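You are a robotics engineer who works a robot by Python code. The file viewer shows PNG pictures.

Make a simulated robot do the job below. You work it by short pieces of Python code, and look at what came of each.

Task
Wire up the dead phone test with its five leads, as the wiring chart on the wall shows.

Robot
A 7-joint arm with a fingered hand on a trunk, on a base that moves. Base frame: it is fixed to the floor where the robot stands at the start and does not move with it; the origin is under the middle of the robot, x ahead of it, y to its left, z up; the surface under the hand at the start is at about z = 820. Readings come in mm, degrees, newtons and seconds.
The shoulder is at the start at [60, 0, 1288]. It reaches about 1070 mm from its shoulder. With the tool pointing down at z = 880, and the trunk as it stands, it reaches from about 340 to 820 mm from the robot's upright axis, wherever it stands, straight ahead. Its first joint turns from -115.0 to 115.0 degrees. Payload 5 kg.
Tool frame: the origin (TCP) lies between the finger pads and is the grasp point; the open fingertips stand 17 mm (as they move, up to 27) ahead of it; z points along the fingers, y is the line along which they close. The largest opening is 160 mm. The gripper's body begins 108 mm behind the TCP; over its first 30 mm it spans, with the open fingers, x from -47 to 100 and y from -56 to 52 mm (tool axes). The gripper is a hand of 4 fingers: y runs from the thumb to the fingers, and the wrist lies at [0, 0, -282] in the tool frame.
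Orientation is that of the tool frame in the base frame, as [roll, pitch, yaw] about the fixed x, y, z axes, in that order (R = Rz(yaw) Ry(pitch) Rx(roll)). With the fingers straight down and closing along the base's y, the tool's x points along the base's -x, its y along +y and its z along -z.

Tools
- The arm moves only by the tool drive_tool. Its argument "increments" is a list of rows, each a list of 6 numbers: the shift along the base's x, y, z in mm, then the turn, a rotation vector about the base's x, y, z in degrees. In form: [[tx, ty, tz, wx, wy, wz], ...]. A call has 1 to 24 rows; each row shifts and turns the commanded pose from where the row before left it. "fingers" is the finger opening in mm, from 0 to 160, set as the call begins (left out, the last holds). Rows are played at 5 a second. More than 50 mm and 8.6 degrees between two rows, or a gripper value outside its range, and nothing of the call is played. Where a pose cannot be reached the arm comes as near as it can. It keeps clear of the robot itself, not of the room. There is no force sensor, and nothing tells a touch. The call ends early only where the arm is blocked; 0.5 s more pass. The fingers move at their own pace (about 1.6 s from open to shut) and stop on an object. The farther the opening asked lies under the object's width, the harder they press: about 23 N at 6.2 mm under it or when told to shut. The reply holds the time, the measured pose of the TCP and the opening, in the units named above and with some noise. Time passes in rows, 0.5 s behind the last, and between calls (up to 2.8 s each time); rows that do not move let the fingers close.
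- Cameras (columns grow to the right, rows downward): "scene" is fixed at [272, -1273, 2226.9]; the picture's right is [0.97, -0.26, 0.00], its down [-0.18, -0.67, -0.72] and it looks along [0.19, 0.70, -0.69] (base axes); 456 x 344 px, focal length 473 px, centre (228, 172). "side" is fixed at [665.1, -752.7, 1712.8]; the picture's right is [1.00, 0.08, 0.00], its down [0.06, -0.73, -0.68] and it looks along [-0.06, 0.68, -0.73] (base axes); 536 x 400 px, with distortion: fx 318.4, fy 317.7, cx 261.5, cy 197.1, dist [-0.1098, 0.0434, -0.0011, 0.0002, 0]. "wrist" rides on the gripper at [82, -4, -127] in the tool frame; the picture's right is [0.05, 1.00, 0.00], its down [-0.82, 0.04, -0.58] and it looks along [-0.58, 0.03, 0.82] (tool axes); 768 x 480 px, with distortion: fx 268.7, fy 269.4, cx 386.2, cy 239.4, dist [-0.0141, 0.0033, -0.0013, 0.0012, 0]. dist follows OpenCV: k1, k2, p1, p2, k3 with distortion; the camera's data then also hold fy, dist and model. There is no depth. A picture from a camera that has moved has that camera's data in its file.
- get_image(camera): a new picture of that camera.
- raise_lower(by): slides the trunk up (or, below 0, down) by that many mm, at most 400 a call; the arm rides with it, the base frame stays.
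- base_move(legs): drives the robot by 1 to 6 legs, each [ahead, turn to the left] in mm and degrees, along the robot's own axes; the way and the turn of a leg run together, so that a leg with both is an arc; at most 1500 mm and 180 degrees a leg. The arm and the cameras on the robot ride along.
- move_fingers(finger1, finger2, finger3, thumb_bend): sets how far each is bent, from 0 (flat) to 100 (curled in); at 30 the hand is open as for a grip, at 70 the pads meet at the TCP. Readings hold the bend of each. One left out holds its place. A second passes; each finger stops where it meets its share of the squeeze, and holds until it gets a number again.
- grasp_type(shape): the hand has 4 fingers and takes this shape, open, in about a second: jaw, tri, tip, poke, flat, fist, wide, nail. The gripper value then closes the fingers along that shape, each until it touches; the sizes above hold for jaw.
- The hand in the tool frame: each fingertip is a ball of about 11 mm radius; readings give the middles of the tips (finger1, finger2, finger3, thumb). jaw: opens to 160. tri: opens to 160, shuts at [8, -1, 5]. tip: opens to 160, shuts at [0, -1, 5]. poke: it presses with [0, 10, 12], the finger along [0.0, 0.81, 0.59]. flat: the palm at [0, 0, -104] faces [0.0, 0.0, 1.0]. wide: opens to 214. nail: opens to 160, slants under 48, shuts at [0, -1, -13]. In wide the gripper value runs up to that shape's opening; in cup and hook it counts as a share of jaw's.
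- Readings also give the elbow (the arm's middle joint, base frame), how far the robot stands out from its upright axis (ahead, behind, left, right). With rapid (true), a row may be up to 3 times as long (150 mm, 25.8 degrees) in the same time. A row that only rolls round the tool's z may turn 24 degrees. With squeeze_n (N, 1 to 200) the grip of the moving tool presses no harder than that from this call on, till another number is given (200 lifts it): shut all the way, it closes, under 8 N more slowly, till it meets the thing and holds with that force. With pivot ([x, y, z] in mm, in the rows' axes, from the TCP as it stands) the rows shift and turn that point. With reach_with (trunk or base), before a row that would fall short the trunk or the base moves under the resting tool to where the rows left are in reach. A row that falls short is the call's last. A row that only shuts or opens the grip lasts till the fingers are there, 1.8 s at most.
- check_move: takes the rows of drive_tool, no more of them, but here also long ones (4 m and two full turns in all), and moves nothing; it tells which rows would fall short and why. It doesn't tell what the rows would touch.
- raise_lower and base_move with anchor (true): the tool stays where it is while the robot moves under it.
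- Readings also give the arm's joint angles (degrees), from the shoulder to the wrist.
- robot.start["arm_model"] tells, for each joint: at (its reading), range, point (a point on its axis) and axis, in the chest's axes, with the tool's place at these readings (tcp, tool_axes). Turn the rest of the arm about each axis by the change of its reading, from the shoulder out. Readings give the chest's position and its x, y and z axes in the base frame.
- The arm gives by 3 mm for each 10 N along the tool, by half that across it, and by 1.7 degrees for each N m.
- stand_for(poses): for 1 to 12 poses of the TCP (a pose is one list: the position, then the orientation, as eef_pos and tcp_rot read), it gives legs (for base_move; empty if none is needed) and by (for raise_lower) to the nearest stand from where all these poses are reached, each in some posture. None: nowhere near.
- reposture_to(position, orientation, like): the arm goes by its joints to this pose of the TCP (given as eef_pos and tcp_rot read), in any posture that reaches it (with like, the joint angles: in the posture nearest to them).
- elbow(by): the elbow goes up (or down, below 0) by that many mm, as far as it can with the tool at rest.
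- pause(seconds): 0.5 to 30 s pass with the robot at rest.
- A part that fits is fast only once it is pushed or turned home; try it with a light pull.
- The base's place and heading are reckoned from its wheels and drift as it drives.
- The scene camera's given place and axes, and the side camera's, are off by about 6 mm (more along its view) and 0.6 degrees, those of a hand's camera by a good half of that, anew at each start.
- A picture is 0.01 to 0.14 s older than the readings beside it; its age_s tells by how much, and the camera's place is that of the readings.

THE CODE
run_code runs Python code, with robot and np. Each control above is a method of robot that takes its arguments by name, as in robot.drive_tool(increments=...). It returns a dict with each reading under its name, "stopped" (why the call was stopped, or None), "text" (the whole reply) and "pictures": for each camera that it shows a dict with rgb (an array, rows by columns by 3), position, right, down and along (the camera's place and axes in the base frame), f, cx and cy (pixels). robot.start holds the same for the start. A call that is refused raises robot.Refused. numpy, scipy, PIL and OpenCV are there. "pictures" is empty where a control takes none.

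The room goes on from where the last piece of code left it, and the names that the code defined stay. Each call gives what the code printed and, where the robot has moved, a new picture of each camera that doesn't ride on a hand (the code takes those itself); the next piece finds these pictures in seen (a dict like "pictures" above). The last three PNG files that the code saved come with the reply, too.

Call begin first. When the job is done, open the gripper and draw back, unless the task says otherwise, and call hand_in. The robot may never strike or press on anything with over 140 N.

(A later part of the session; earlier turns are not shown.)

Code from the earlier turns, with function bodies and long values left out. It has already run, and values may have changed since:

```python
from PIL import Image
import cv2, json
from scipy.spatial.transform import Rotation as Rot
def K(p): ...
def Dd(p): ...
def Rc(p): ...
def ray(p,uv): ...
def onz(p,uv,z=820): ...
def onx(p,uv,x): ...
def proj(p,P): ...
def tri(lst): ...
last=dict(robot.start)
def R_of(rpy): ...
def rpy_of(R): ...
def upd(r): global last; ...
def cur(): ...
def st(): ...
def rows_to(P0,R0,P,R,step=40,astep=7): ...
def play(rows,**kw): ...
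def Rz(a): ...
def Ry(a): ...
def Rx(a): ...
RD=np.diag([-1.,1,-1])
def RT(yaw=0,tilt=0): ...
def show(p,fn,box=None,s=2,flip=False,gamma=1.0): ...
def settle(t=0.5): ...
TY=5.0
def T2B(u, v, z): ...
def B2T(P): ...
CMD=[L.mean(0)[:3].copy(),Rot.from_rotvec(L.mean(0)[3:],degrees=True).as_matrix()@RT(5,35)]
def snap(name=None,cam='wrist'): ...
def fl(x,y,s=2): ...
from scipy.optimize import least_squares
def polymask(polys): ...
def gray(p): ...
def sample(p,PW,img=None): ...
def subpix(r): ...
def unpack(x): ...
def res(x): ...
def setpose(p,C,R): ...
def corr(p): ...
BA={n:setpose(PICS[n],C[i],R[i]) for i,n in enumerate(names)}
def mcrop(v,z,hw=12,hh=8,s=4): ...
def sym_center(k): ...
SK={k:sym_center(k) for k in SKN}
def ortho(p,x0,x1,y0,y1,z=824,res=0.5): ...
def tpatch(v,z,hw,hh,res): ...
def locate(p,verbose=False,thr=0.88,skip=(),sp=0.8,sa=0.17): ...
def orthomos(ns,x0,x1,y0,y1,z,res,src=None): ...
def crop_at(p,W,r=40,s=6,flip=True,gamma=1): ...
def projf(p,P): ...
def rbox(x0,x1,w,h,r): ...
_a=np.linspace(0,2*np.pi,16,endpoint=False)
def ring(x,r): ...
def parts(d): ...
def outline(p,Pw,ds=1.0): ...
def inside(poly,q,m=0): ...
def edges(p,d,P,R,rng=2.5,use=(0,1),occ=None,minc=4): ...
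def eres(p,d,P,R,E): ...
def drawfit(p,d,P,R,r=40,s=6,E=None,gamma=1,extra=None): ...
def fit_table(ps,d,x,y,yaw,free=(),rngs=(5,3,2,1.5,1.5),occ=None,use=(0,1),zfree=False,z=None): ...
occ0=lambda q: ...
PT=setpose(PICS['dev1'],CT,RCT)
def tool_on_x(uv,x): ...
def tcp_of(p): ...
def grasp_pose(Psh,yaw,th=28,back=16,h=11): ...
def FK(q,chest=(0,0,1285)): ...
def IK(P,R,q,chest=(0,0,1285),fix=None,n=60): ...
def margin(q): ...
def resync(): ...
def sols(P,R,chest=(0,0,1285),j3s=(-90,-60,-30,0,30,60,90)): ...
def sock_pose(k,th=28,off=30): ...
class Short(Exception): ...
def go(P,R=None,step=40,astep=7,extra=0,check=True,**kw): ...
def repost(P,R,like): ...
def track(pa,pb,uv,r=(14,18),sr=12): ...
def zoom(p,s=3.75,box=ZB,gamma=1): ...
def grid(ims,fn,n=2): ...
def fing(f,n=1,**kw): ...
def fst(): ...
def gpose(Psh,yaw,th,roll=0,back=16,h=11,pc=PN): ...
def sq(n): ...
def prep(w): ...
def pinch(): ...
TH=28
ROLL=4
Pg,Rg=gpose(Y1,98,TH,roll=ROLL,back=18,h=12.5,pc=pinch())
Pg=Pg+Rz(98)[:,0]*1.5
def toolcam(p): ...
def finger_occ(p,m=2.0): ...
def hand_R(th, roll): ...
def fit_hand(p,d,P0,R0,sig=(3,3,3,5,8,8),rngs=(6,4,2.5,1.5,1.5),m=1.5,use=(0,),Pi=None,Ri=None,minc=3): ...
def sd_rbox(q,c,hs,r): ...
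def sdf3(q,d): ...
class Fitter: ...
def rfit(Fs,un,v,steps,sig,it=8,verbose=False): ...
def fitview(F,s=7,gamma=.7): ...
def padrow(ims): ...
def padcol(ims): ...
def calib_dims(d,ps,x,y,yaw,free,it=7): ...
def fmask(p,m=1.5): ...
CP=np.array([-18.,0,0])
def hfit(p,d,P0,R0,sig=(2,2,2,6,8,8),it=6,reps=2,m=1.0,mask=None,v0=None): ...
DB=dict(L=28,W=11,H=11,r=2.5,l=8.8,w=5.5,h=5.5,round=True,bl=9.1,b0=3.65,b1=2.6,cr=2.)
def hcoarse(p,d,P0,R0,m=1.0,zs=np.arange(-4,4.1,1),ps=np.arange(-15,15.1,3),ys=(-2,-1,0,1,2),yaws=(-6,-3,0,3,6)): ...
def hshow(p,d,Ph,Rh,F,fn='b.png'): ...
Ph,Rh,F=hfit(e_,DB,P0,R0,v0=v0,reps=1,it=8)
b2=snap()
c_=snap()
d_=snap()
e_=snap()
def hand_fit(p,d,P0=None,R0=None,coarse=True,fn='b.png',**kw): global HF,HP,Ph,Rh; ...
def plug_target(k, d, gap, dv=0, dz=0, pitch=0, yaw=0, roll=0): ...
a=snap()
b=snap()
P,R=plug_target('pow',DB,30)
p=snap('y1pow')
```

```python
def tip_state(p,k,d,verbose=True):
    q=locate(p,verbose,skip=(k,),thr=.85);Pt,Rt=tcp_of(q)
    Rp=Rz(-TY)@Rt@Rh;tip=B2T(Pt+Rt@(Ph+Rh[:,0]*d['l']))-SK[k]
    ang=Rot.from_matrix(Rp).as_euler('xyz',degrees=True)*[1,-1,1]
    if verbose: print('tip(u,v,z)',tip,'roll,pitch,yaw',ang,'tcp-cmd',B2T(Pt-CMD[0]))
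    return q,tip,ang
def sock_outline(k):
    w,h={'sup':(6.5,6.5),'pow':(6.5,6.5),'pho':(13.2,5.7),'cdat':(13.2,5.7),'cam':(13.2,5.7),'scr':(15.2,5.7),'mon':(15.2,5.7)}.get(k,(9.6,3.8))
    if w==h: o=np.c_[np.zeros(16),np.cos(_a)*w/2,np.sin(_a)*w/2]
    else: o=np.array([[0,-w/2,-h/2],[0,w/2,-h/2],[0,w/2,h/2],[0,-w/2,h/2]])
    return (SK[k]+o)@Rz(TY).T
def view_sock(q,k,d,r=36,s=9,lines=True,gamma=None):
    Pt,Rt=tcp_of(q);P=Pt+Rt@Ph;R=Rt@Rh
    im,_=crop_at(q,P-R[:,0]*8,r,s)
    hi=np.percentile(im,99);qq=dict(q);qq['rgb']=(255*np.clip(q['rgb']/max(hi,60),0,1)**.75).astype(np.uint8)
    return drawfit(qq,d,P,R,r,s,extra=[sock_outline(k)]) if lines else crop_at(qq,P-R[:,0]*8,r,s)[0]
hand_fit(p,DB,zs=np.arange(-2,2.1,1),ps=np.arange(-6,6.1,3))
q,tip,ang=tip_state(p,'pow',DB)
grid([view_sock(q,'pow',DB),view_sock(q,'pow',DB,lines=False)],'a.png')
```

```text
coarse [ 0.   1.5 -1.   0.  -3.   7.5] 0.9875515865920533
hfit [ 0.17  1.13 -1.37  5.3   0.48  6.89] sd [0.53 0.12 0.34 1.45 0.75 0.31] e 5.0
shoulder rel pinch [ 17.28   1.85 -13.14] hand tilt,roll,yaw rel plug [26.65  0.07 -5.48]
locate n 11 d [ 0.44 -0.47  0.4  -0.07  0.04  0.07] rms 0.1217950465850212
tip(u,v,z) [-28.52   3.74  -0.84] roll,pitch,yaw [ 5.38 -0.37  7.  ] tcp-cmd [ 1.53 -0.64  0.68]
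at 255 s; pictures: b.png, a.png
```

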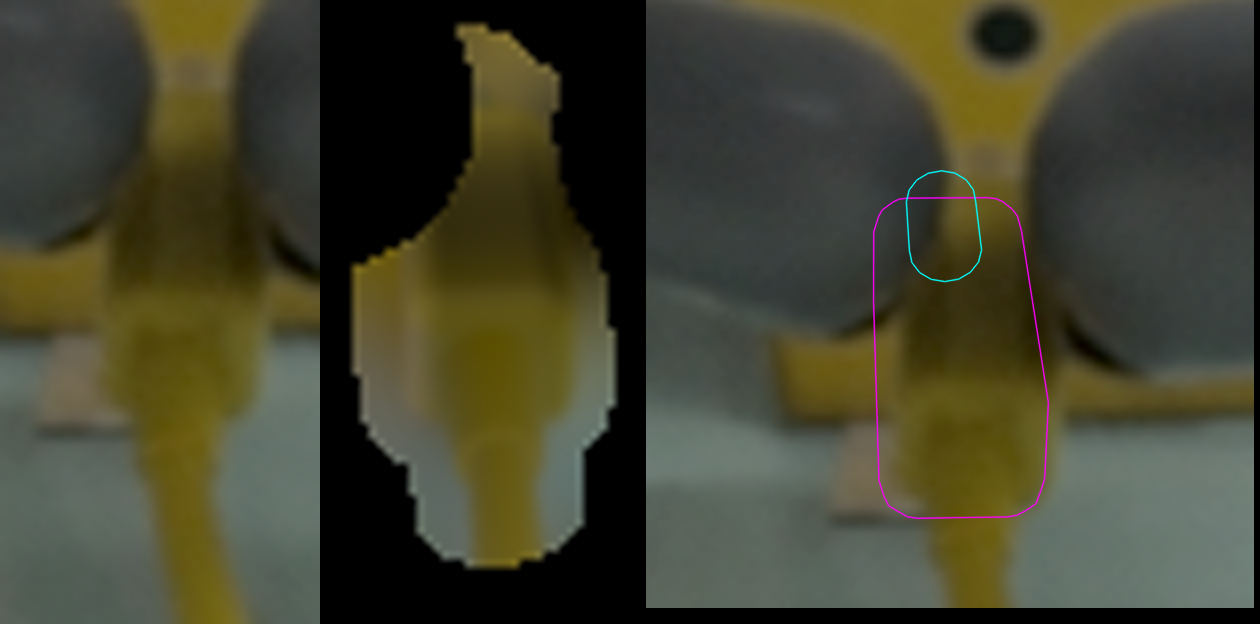

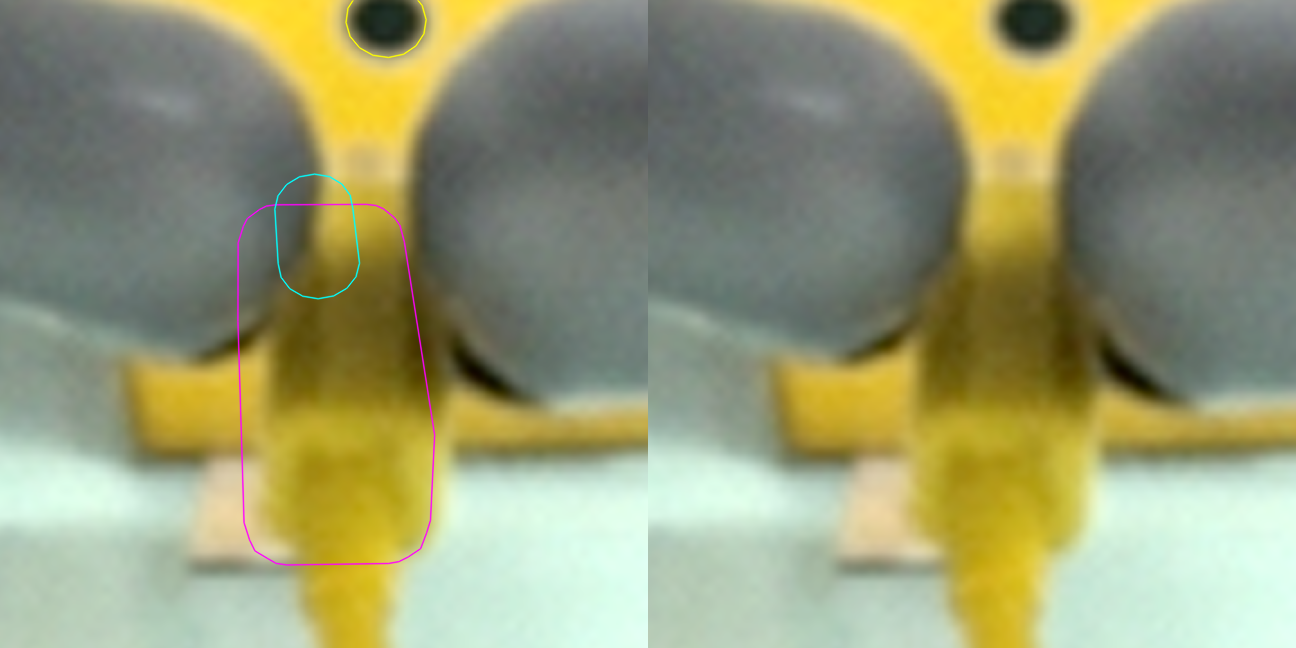

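```python
ZC=np.array([383.,246.]);ZR=40;ZS=10
def z2raw(x,y): return ZC+ZR-np.array([x,y])/ZS
def raw2z(uv): return (ZC+ZR-uv)*ZS
def enh(im,g=.75):
    hi=np.percentile(im,99.5);lo=np.percentile(im,.2)*.7;return (255*np.clip((im-lo)/max(hi-lo,40),0,1)**g).astype(np.uint8)
def zview(p,d=None,k=None,q=None,g=.75,ticks=True):
    M_=np.array([[-1/ZS,0,ZC[0]+ZR],[0,-1/ZS,ZC[1]+ZR]]);n=2*ZR*ZS
    im=enh(cv2.warpAffine(p['rgb'].astype(np.float32),M_,(n,n),flags=cv2.INTER_CUBIC|cv2.WARP_INVERSE_MAP),g).copy()
    pl=lambda uv,c:cv2.polylines(im,[(raw2z(uv)*16).astype(np.int32)],True,c,1,cv2.LINE_AA,4)
    if d is not None:
        pt=toolcam(p)
        for pp,c in zip(parts(d)[:2],[(255,0,255),(0,255,255)]): pl(outline(pt,pp@Rh.T+Ph)[1],c)
        pl(projf(pt,ring(-d['L']-d['bl'],d['b1'])@Rh.T+Ph),(255,0,255));pl(projf(pt,ring(-d['L'],d['b0'])@Rh.T+Ph),(255,0,255))
    if k is not None: pl(projf(q,sock_outline(k)),(255,0,0))
    if ticks:
        for t in range(100,n,100):
            cv2.line(im,(t,0),(t,8),(255,255,255));cv2.line(im,(0,t),(8,t),(255,255,255));cv2.putText(im,str(t),(t-12,20),0,.35,(255,255,255));cv2.putText(im,str(t),(10,t+4),0,.35,(255,255,255))
    return im
def marks(d,P,R):
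    pj=lambda q:raw2z(projf(PT,np.atleast_2d(q)@R.T+P));pp=parts(d)
    b=pj(pp[0]);t=pj(pp[1]);rear=b[pp[0][:,0]<-d['L']+d['r']+.01];fr=b[pp[0][:,0]>-d['r']-.01]
    mid=lambda a,sel,f:(f(a[sel[:,1]>0,1])+f(a[sel[:,1]<0,1]))/2
    sr=pp[0][pp[0][:,0]<-d['L']+d['r']+.01];sf=pp[0][pp[0][:,0]>-d['r']-.01]
    e=d['r']*.293;tz=pj([d['l']-1,0,d['h']/2])[0]
    return dict(tx=tz[0],ty=t[:,1].min() if d.get('round') else mid(t,pp[1],np.min),fy=mid(fr,sf,np.min),fx=pj([-d['r'],0,d['H']/2])[0,0],
      fl=fr[sf[:,2]>0,0].min(),fr=fr[sf[:,2]>0,0].max(),
      rl=pj([-d['L']+d['r'],d['W']/2,0])[0,0],rr=pj([-d['L']+d['r'],-d['W']/2,0])[0,0],rb=mid(rear,sr,np.max),rt=pj([-d['L']+e,0,d['H']/2-e])[0,1],
      bx=pj([-d['L']-d['bl'],0,0])[0,0],by=pj([-d['L']-d['bl'],0,d['b1']])[0,1],
      slope=np.degrees(np.arctan2(*(pj([-d['L'],-5,d['H']/2])-pj([-d['L'],5,d['H']/2]))[0,::-1])))
def mfit(d,sig=(1,1.5,1.5,3,6,6),**obs):
    global Ph,Rh
    P0,R0=Ph,Rh;sig=np.array(sig,float)
    def un(v):
        R=R0@Rot.from_rotvec(v[3:],degrees=True).as_matrix();return P0+R0@(v[:3]+CP)-R@CP,R
    def f(v):
        m_=marks(d,*un(v));return np.r_[[(m_[k]-o)/(1 if k=='slope' else 2.5 if k[0] in 'tf' else 4) for k,o in obs.items()],v/sig]
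    s=least_squares(f,np.zeros(6),diff_step=None,x_scale=1.);Ph,Rh=un(s.x);m_=marks(d,Ph,Rh)
    print('mfit',s.x,{k:round(float(m_[k]-o),1) for k,o in obs.items()})
hand_fit(e_,DB,pinch()+hand_R(TH,ROLL)@[17,1.5,-12.4],hand_R(TH,ROLL),coarse=False,fn=None)
print({k:round(float(v)) for k,v in marks(DB,Ph,Rh).items()})
grid([zview(e_,DB),zview(p)],'a.png')
```

```text
hfit [ 1.56  0.2  -0.16 -1.69 -1.89 -1.53] sd [0.41 0.06 0.24 0.7  0.32 0.14] e 4.0
shoulder rel pinch [ 18.47   2.02 -13.4 ] hand tilt,roll,yaw rel plug [26.12  5.71  1.37]
{'tx': 401, 'ty': 411, 'fy': 445, 'fx': 388, 'fl': 299, 'fr': 483, 'rl': 266, 'rr': 473, 'rb': 843, 'rt': 692, 'bx': 353, 'by': 842, 'slope': -2}
at 255 s; pictures: a.png
```

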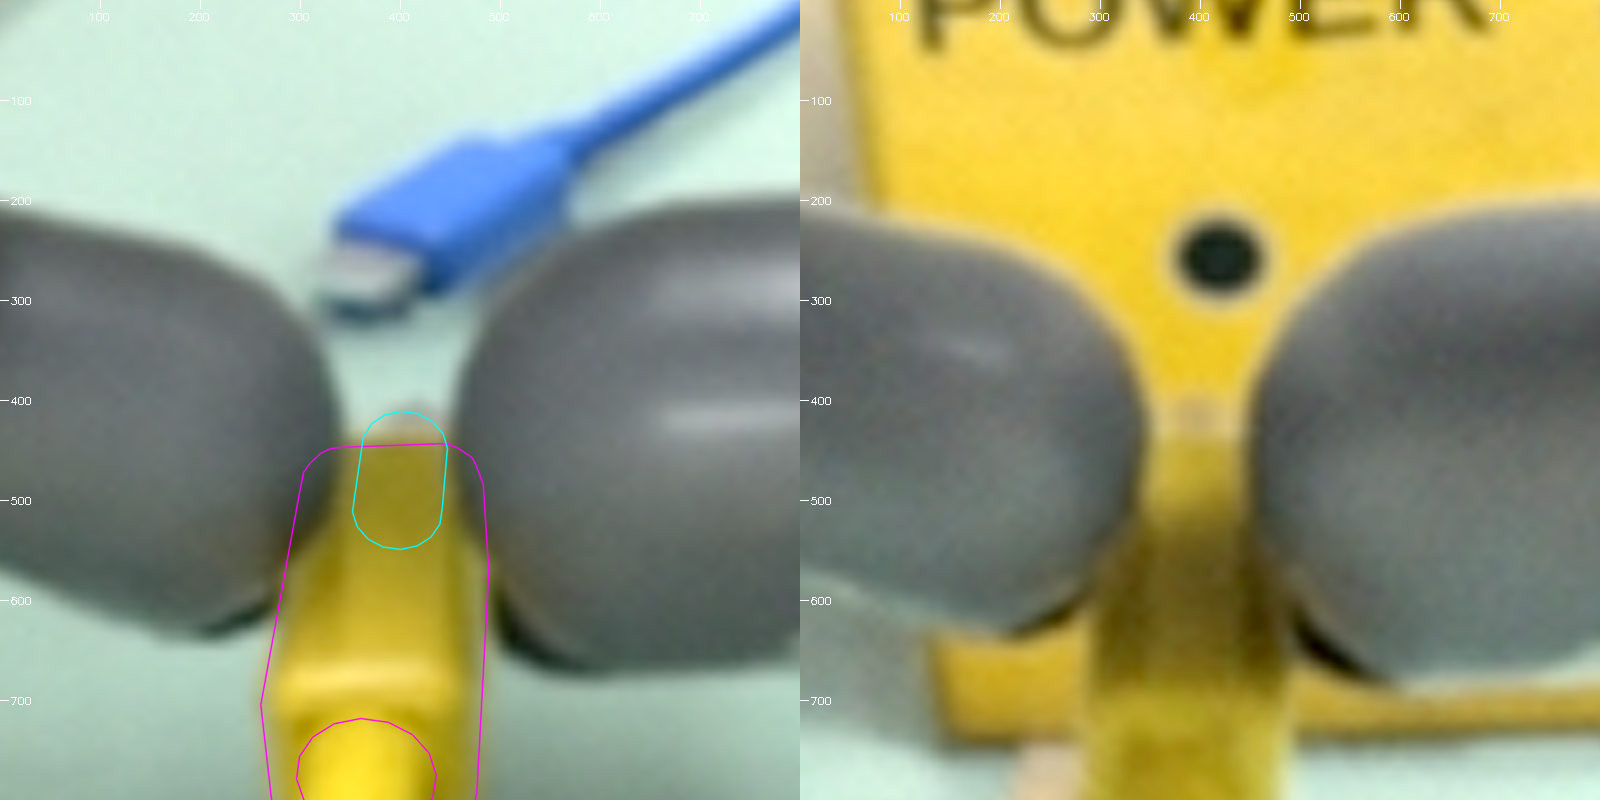

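```python
mfit(DB,tx=393,ty=400,fy=437,rl=284,rr=490,rt=698,slope=0)
ZC=np.array([383.,228.])
q,tip,ang=tip_state(p,'pow',DB)
OFF=tcp_of(q)[0]-CMD[0]
def aim(k,d,gap,dv=0,dz=0,step=5,**kw):
    P,R=plug_target(k,d,gap,dv,dz,**kw); go(P-OFF,R,step=step,astep=2); settle(.5)
def look(k,d,name=None):
    global OFF
    p=snap(name);q,tip,ang=tip_state(p,k,d)
    if q['nloc']>=3: OFF=tcp_of(q)[0]-CMD[0]
    return q,tip,ang
aim('pow',DB,12,dz=3); q,tip,ang=look('pow',DB)
aim('pow',DB,8,dz=3); q,tip,ang=look('pow',DB)
grid([zview(q,DB,'pow',q),zview(q)],'a.png'); show(q,'b.png',flip=True,gamma=.7)
```

```text
mfit [ 0.08 -0.57 -0.02  3.11 -1.9   2.59] {'tx': 0.2, 'ty': -0.6, 'fy': 0.8, 'rl': -1.4, 'rr': 0.7, 'rt': -0.6, 'slope': -0.5}
locate n 11 d [ 0.44 -0.47  0.4  -0.07  0.04  0.07] rms 0.1217950465850212
tip(u,v,z) [-27.09   0.2    0.45] roll,pitch,yaw [2.76 1.61 2.67] tcp-cmd [ 1.53 -0.64  0.68]
locate n 14 d [-0.63 -0.4   0.24  0.09  0.07  0.2 ] rms 0.14863098705663394
tip(u,v,z) [-12.24   0.77   2.79] roll,pitch,yaw [-0.13 -0.09 -0.06] tcp-cmd [1.3  0.15 0.51]
locate n 13 d [ 0.2  -0.56  1.67 -0.02  0.16  0.02] rms 0.1093170502264121
tip(u,v,z) [-8.3  -0.26  3.37] roll,pitch,yaw [-0.15 -0.22 -0.05] tcp-cmd [ 1.01 -0.09  0.97]
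at 258 s; pictures: scene, side, a.png, b.png
```

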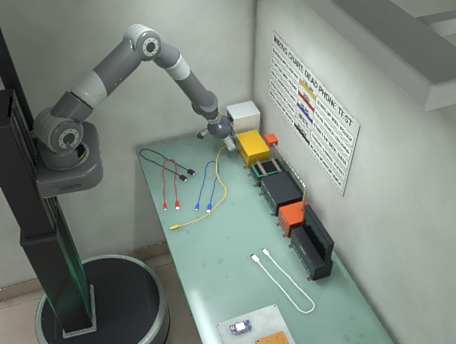

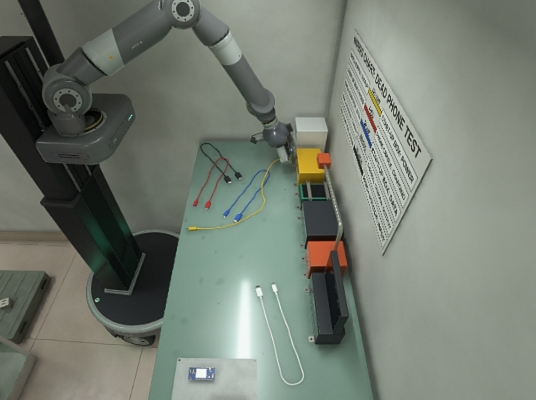

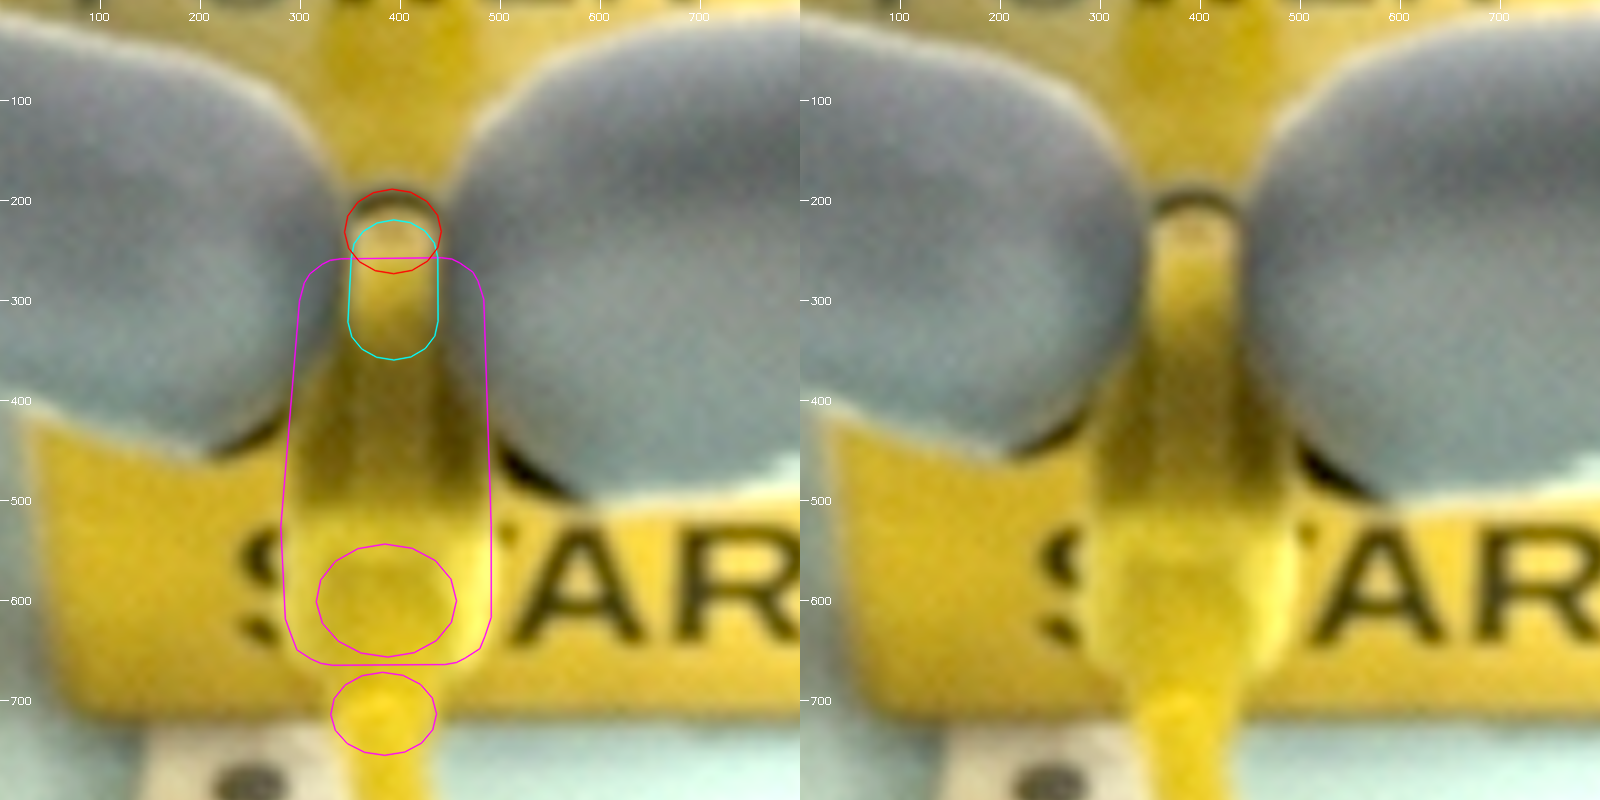

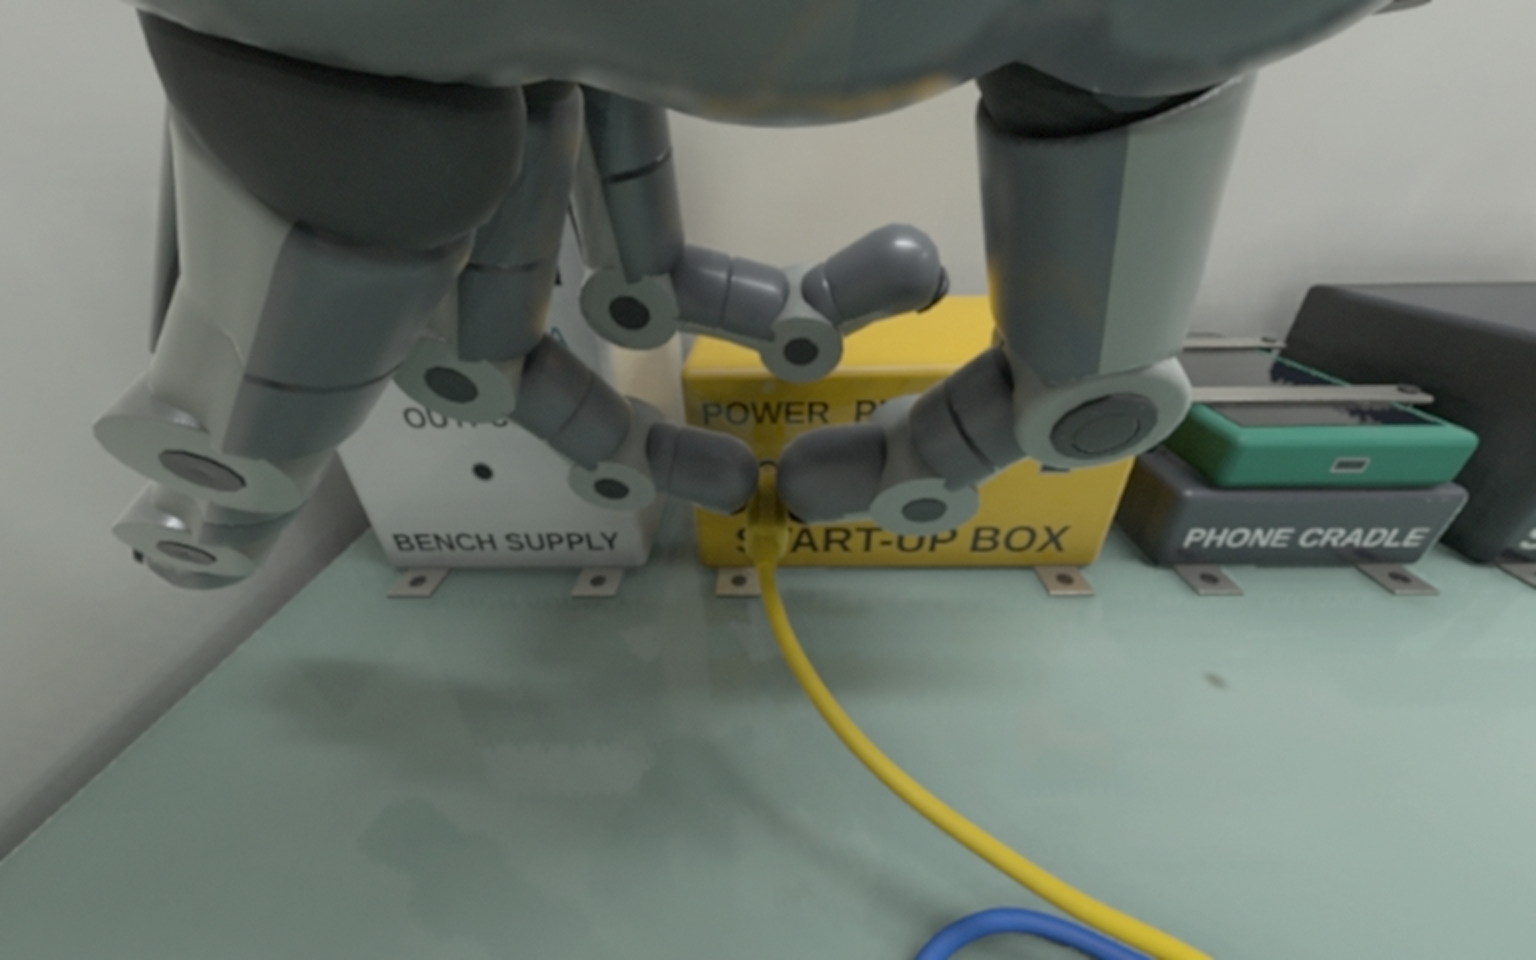

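```python
mfit(DB,tx=392,ty=212,fy=255,rl=283,rr=492,rt=520,rb=675,by=686,bx=384,slope=0)
def small(q,k,d,lines=True):
    return cv2.resize(zview(q,d if lines else None,k if lines else None,q,ticks=False)[60:760,150:650],None,fx=.6,fy=.6,interpolation=cv2.INTER_AREA)
def steps_in(k,d,seq,**kw):
    ims=[];ims2=[];global q
    for gap,dv,dz in seq:
        qa=q;aim(k,d,gap,dv,dz,step=1.5,**kw);p=snap();q,tip,ang=tip_state(p,k,d,False)
        s,mx=track(qa,q,projf(PT,Ph+Rh@[-d['L']+3,0,2]),(7,9),4)
        print('aim',(gap,dv,dz),'tip',tip,'ang',ang,'n',q['nloc'],'dev',B2T(tcp_of(q)[0]-CMD[0]-OFF),'plug shift px',-s,round(mx,2),last['fingertips'][1],last['fingertips'][3])
        ims.append(small(q,k,d));ims2.append(small(q,k,d,False))
    Image.fromarray(padcol([padrow(ims),padrow(ims2)])).save('a.png')
steps_in('pow',DB,[(5,0,2.7),(3,0,1.7),(1.5,0,.9),(0,0,.2),(-1.5,0,-.2)])
```

```text
mfit [-0.58 -0.01  0.21  0.57 -1.43  0.18] {'tx': 0.1, 'ty': 0.6, 'fy': -0.3, 'rl': -0.4, 'rr': -0.4, 'rt': 5.7, 'rb': -5.1, 'by': -1.5, 'bx': 0.5, 'slope': -0.1}
aim (5, 0, 2.7) tip [-4.96 -0.76  1.88] ang [-0.01  0.04  0.12] n 14 dev [ 0.04 -0.8  -0.83] plug shift px [-0.06 -0.37] 0.98 [-0.2, 15.2, -10.9] [1.0, -13.8, -12.2]
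aim (3, 0, 1.7) tip [-2.66  0.44  0.75] ang [-0.01 -0.08  0.13] n 14 dev [ 0.35  0.39 -0.92] plug shift px [0.24 0.6 ] 0.99 [-0.2, 15.2, -10.9] [-0.6, -12.7, -12.3]
aim (1.5, 0, 0.9) tip [-1.64  0.23  0.54] ang [-0.02  0.01  0.14] n 15 dev [-0.13  0.18 -0.37] plug shift px [-0.16  0.09] 0.99 [-0.2, 15.2, -10.9] [0.1, -12.3, -11.7]
aim (0, 0, 0.2) tip [0.14 0.09 0.13] ang [-0.02 -0.12  0.13] n 14 dev [ 0.15  0.04 -0.02] plug shift px [0.31 0.76] 0.99 [-0.2, 15.2, -10.9] [0.1, -13.4, -12.4]
aim (-1.5, 0, -0.2) tip [ 0.57  0.86 -1.04] ang [-0.02 -0.07  0.13] n 13 dev [-0.92  0.81 -0.81] plug shift px [-0.25 -0.3 ] 0.99 [-0.2, 15.2, -10.9] [-0.5, -12.0, -11.9]
at 271 s; pictures: scene, side, a.png
```

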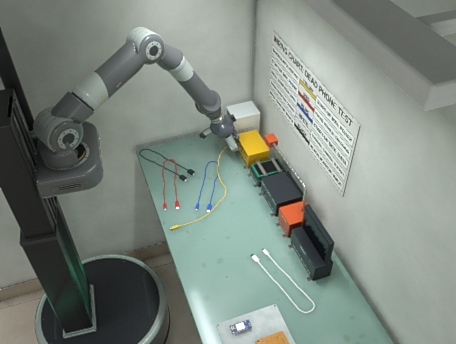

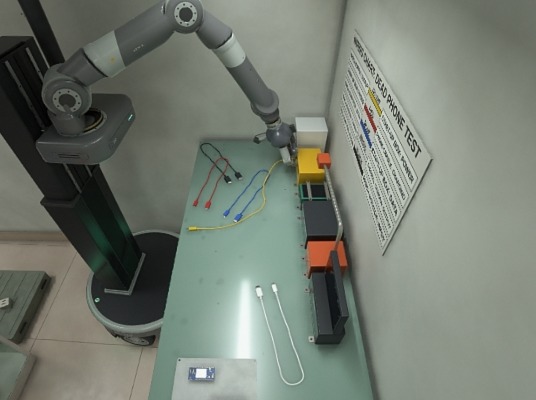

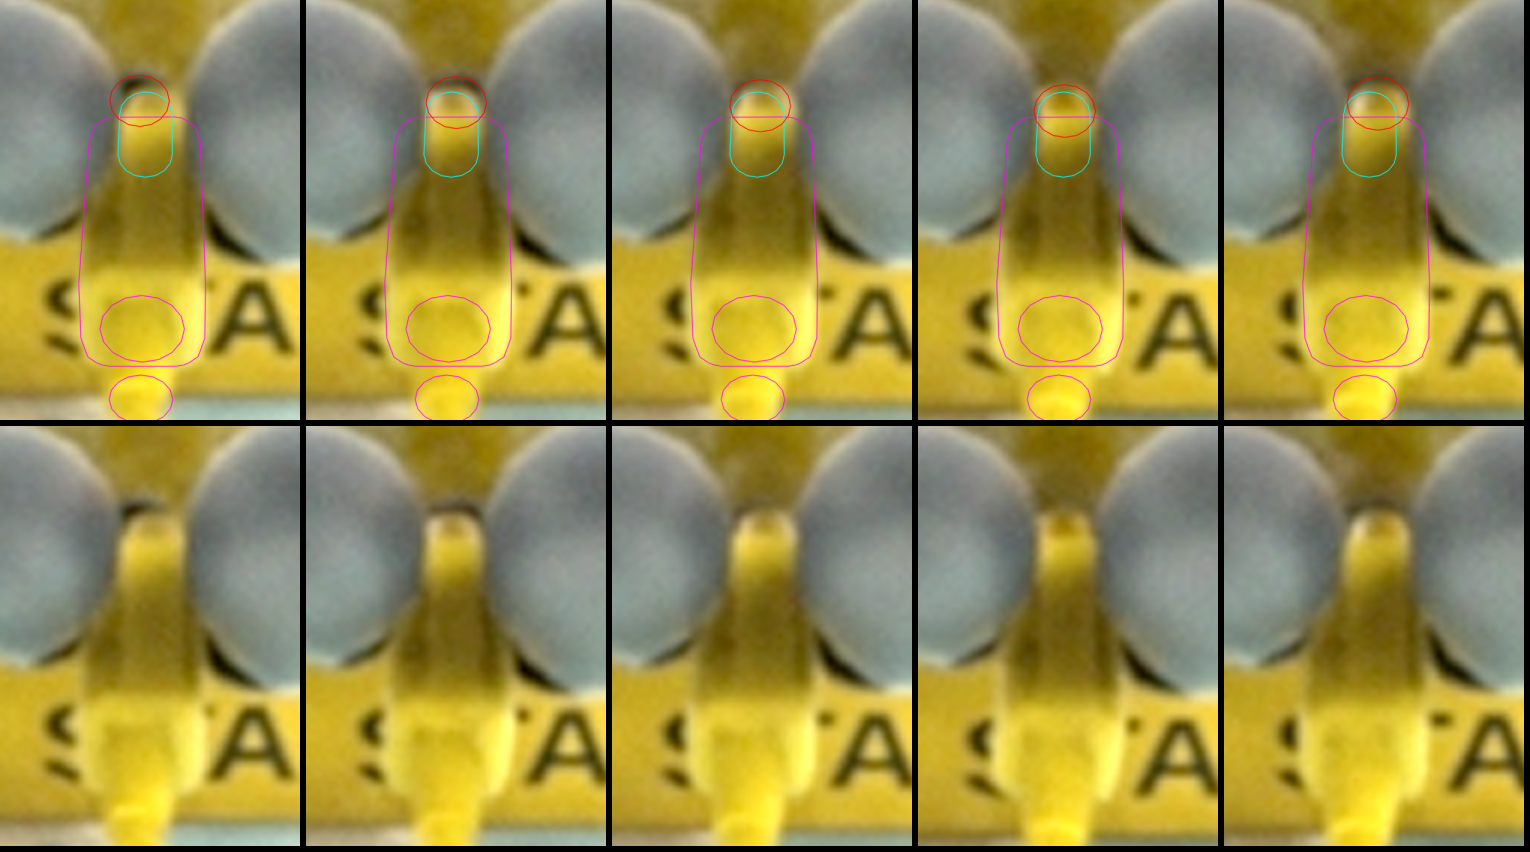

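```python
steps_in('pow',DB,[(-3,0,0),(-4.5,0,0),(-6,0,0),(-7.5,0,0)])
```

```text
aim (-3, 0, 0) tip [ 2.23  0.04 -0.69] ang [-0.02 -0.13  0.11] n 14 dev [-0.76  0.   -0.64] plug shift px [0.22 0.67] 0.99 [-0.2, 15.2, -10.9] [-0.9, -12.6, -11.8]
aim (-4.5, 0, 0) tip [ 3.43  0.5  -0.7 ] ang [-0.02 -0.09  0.11] n 14 dev [-1.06  0.46 -0.67] plug shift px [-0.11  0.8 ] 0.99 [-0.2, 15.2, -10.9] [-0.4, -13.3, -12.0]
aim (-6, 0, 0) tip [4.86 0.65 0.31] ang [-0.03 -0.23  0.09] n 15 dev [-1.13  0.61  0.4 ] plug shift px [-0.32 -0.23] 0.99 [-0.2, 15.2, -10.9] [-0.1, -12.4, -11.8]
aim (-7.5, 0, 0) tip [ 6.71 -0.03  0.38] ang [-0.02 -0.2   0.11] n 15 dev [-0.78 -0.07  0.46] plug shift px [0.54 1.28] 0.99 [-0.2, 15.2, -10.9] [0.0, -12.4, -11.9]
at 279 s; pictures: scene, side, a.png
```

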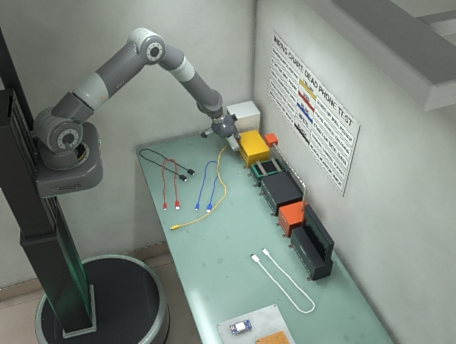

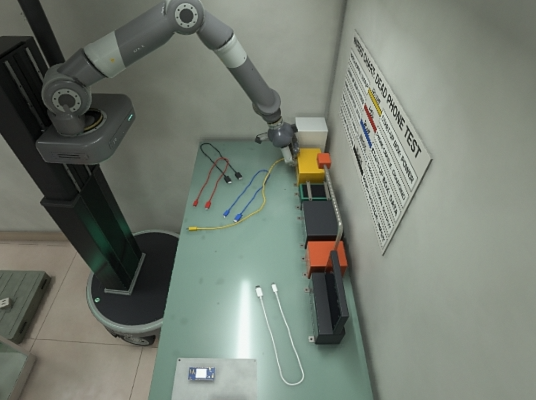

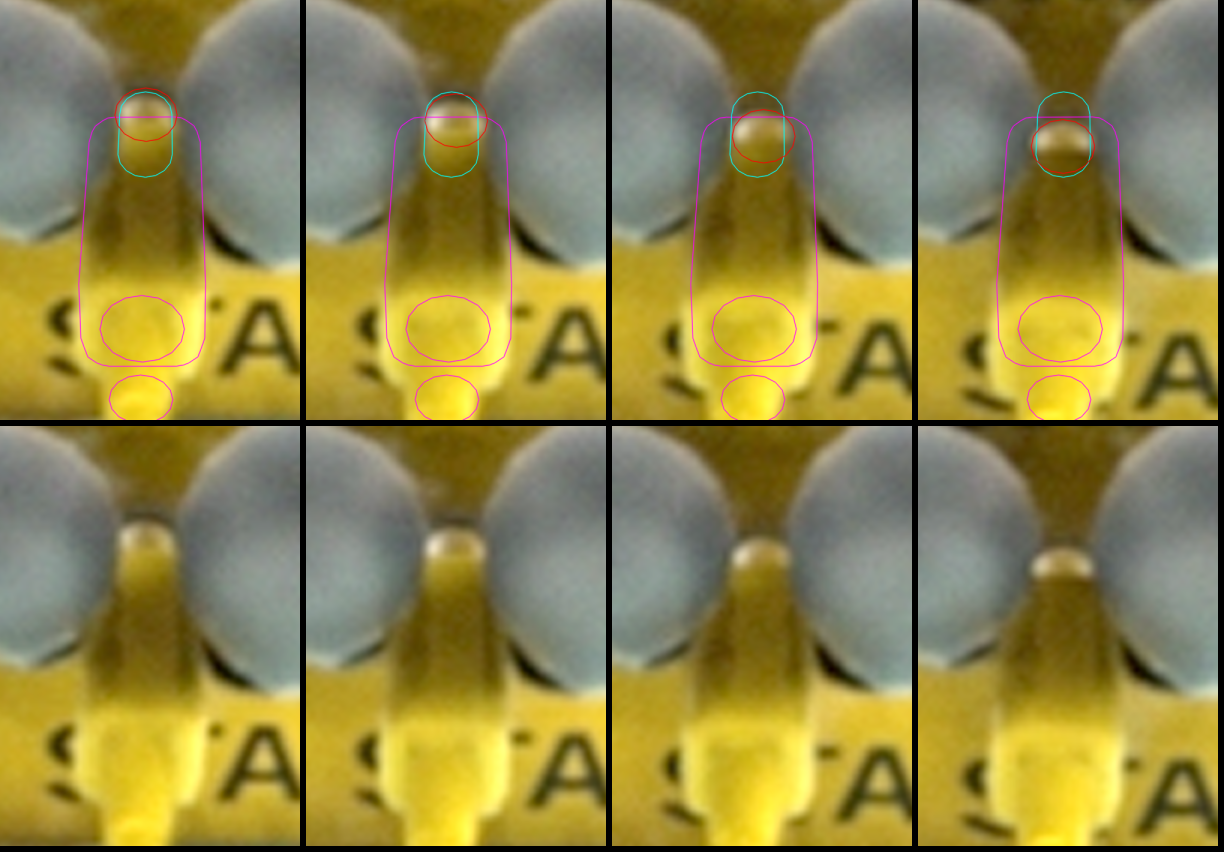

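```python
ZC=np.array([383.,224.])
settle(1); q,tip,ang=look('pow',DB); fst()
grid([zview(q,None,'pow',q),zview(q)],'a.png'); show(q,'b.png',flip=True,gamma=.7)
```

```text
locate n 15 d [ 0.65  0.31  0.56 -0.03  0.47  0.04] rms 0.07022171042689102
tip(u,v,z) [6.66 0.18 0.19] roll,pitch,yaw [-0.01 -0.23  0.13] tcp-cmd [0.18 0.05 1.24]
  z [710.5, 256.9, 868.5] w 129.8 [0.0, 72.0, 100.0, 64.0] [[29.5, 128.0, -17.1], [-0.2, 15.2, -10.9], [-30.6, -24.3, -52.0], [0.0, -12.4, -11.9]]
at 280 s; pictures: scene, side, a.png, b.png
```

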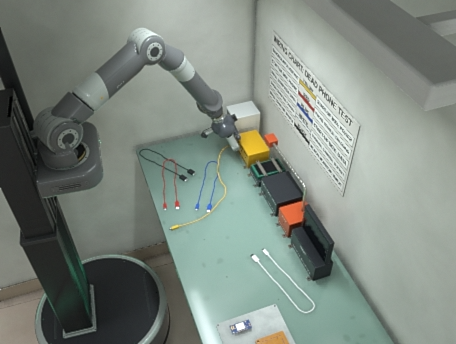

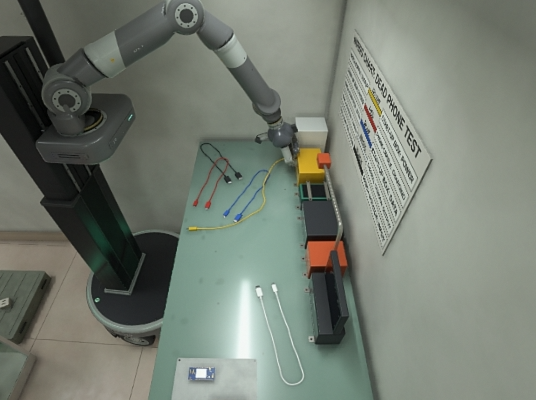

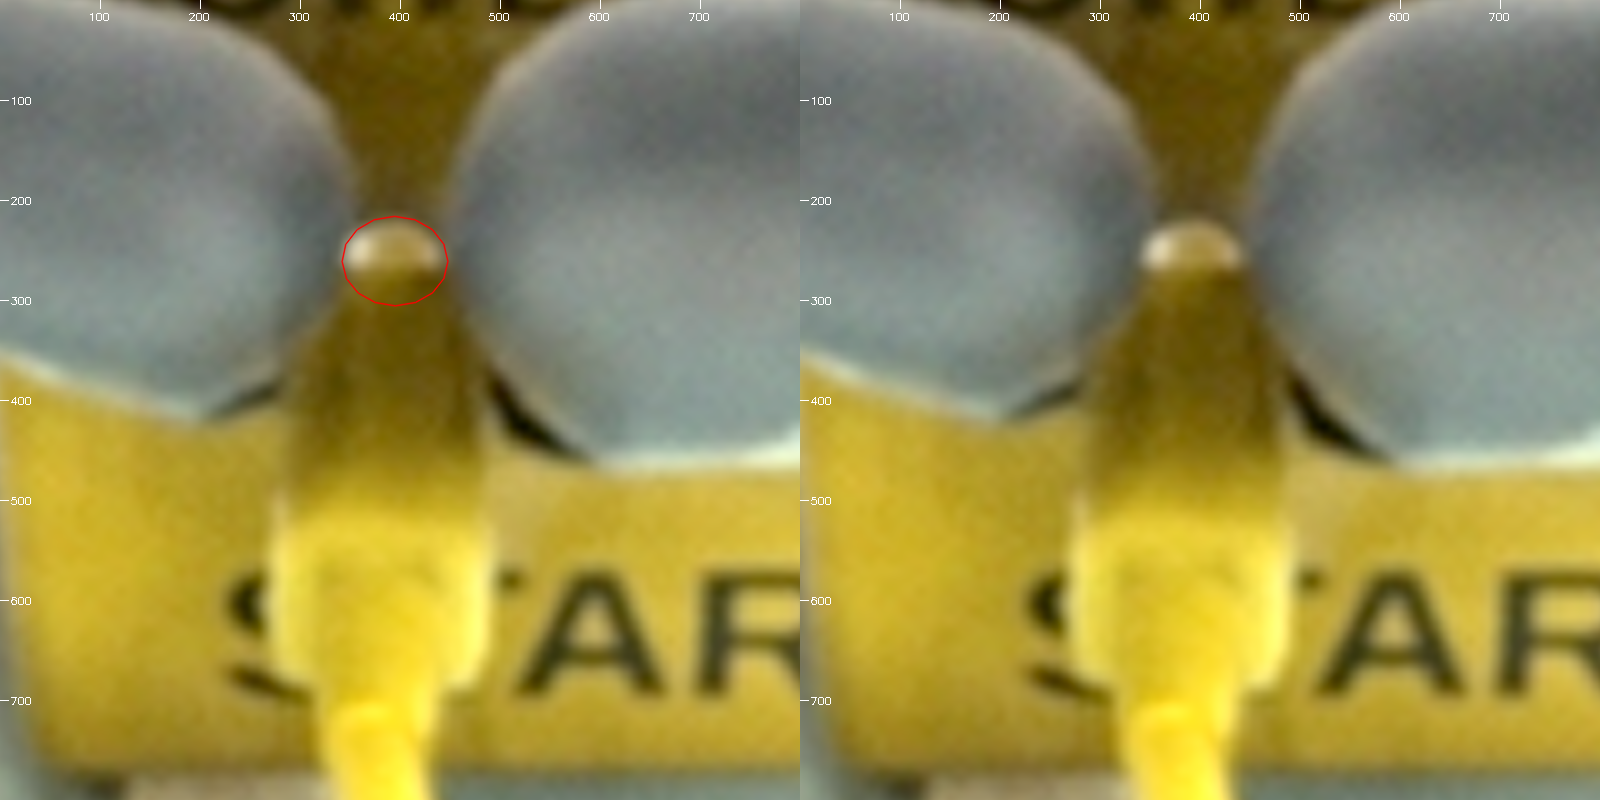

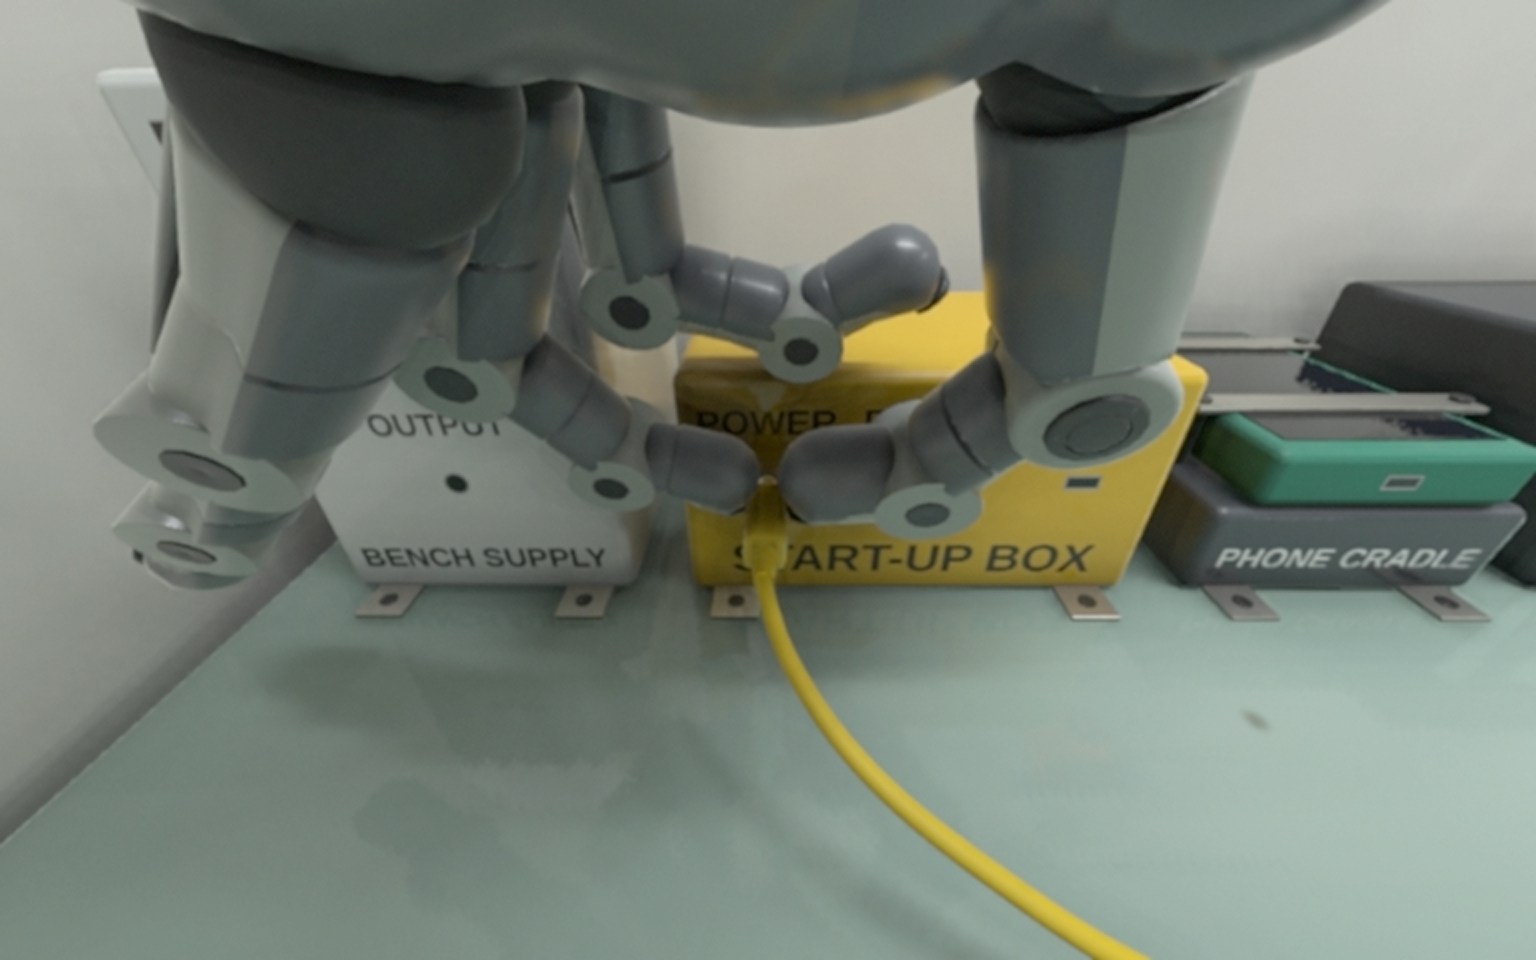

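```python
qa=q
go(CMD[0]-T2B(5,0,0)+[0,0,1.5],step=1.5); settle(); a=snap(); fst()
sq(16); upd(robot.move_fingers(finger2=100,thumb_bend=100)); settle(); fst()
q,tip,ang=look('pow',DB)
grid([zview(a),zview(q,None,'pow',q)],'a.png')
```

```text
z [706.0, 256.0, 870.2] w 129.9 [0.0, 72.0, 100.0, 64.0] [[29.5, 128.0, -17.1], [-0.2, 15.2, -10.9], [-30.2, -24.9, -51.4], [0.5, -12.0, -13.3]]
  z [706.0, 256.1, 870.3] w 109.0 [0.0, 66.0, 100.0, 78.0] [[29.5, 128.0, -17.1], [0.0, 25.1, -4.7], [-30.2, -24.9, -51.4], [-0.1, 7.6, -16.5]]
locate n 17 d [ 1.09 -0.39  0.93 -0.06  0.34  0.04] rms 0.11673306170078913
tip(u,v,z) [ 2.34 -0.33  1.49] roll,pitch,yaw [-0.03 -0.1   0.1 ] tcp-cmd [ 0.86 -0.46  1.  ]
at 286 s; pictures: scene, side, a.png
```

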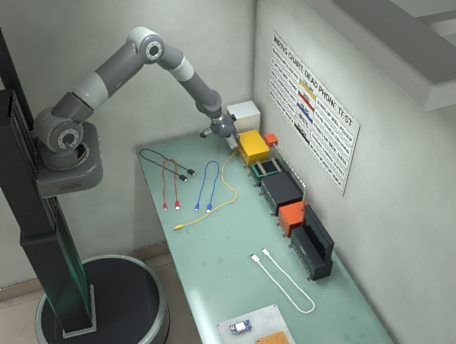

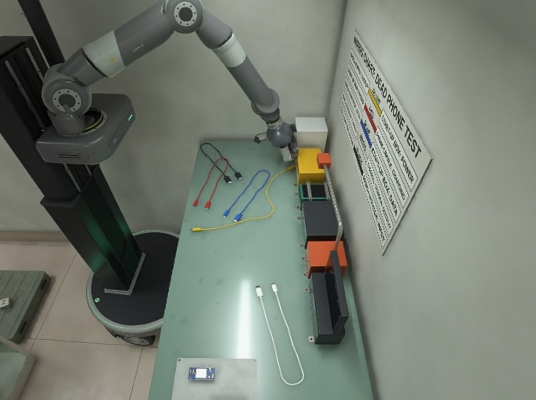

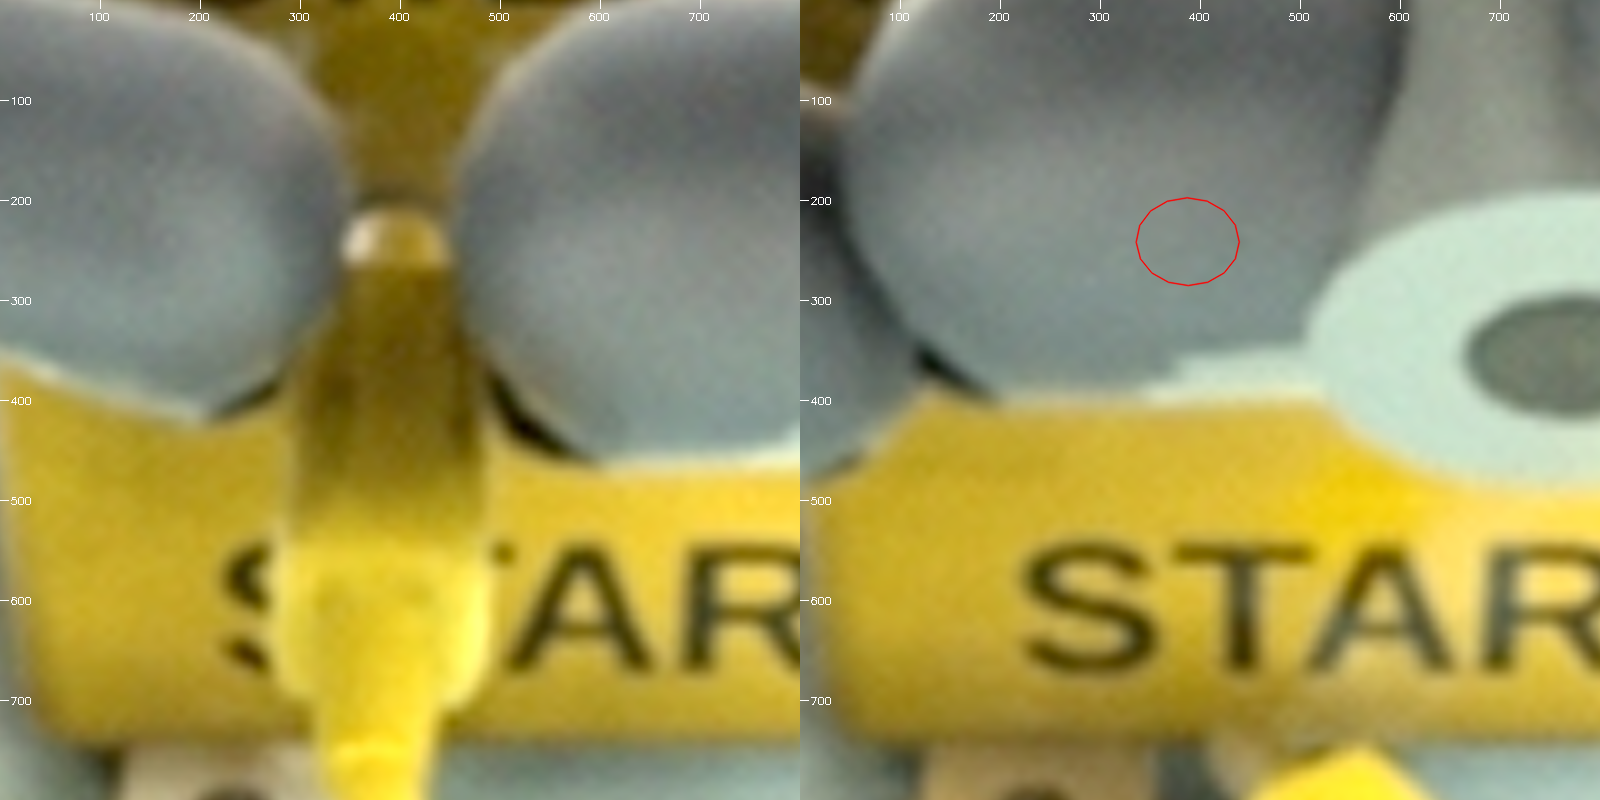

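```python
go(CMD[0]-T2B(60,0,0)+[0,0,30],step=15)
go(T2B(620,150,930),RT(TY,15)); sq(200); upd(robot.grasp_type(shape='jaw')); settle()
p=snap('o1'); BA['o1']=locate(p,True); show(p,'a.png',flip=True)
go([480,-60,950],RT(TY,0)); settle(); p=snap('o2'); BA['o2']=locate(p,True); show(p,'b.png',flip=True); st()
```

```text
locate n 31 d [-0.83 -1.17  1.18  0.03  0.11 -0.  ] rms 0.09510469774976332
locate n 17 d [0.01 0.2  0.03 0.1  0.06 0.1 ] rms 0.05509465581766364
t 292.4 pos [480.1, -58.7, 950.9] rot [-179.8, -0.1, -174.9] w 159.7 J [20.9, 35.0, 14.5, 125.5, -29.4, 25.4, -89.0] elb [301.4, -80.3, 1579.5] chest [0.5, -0.2, 1288.0]
at 292 s; pictures: scene, side, a.png, b.png
```

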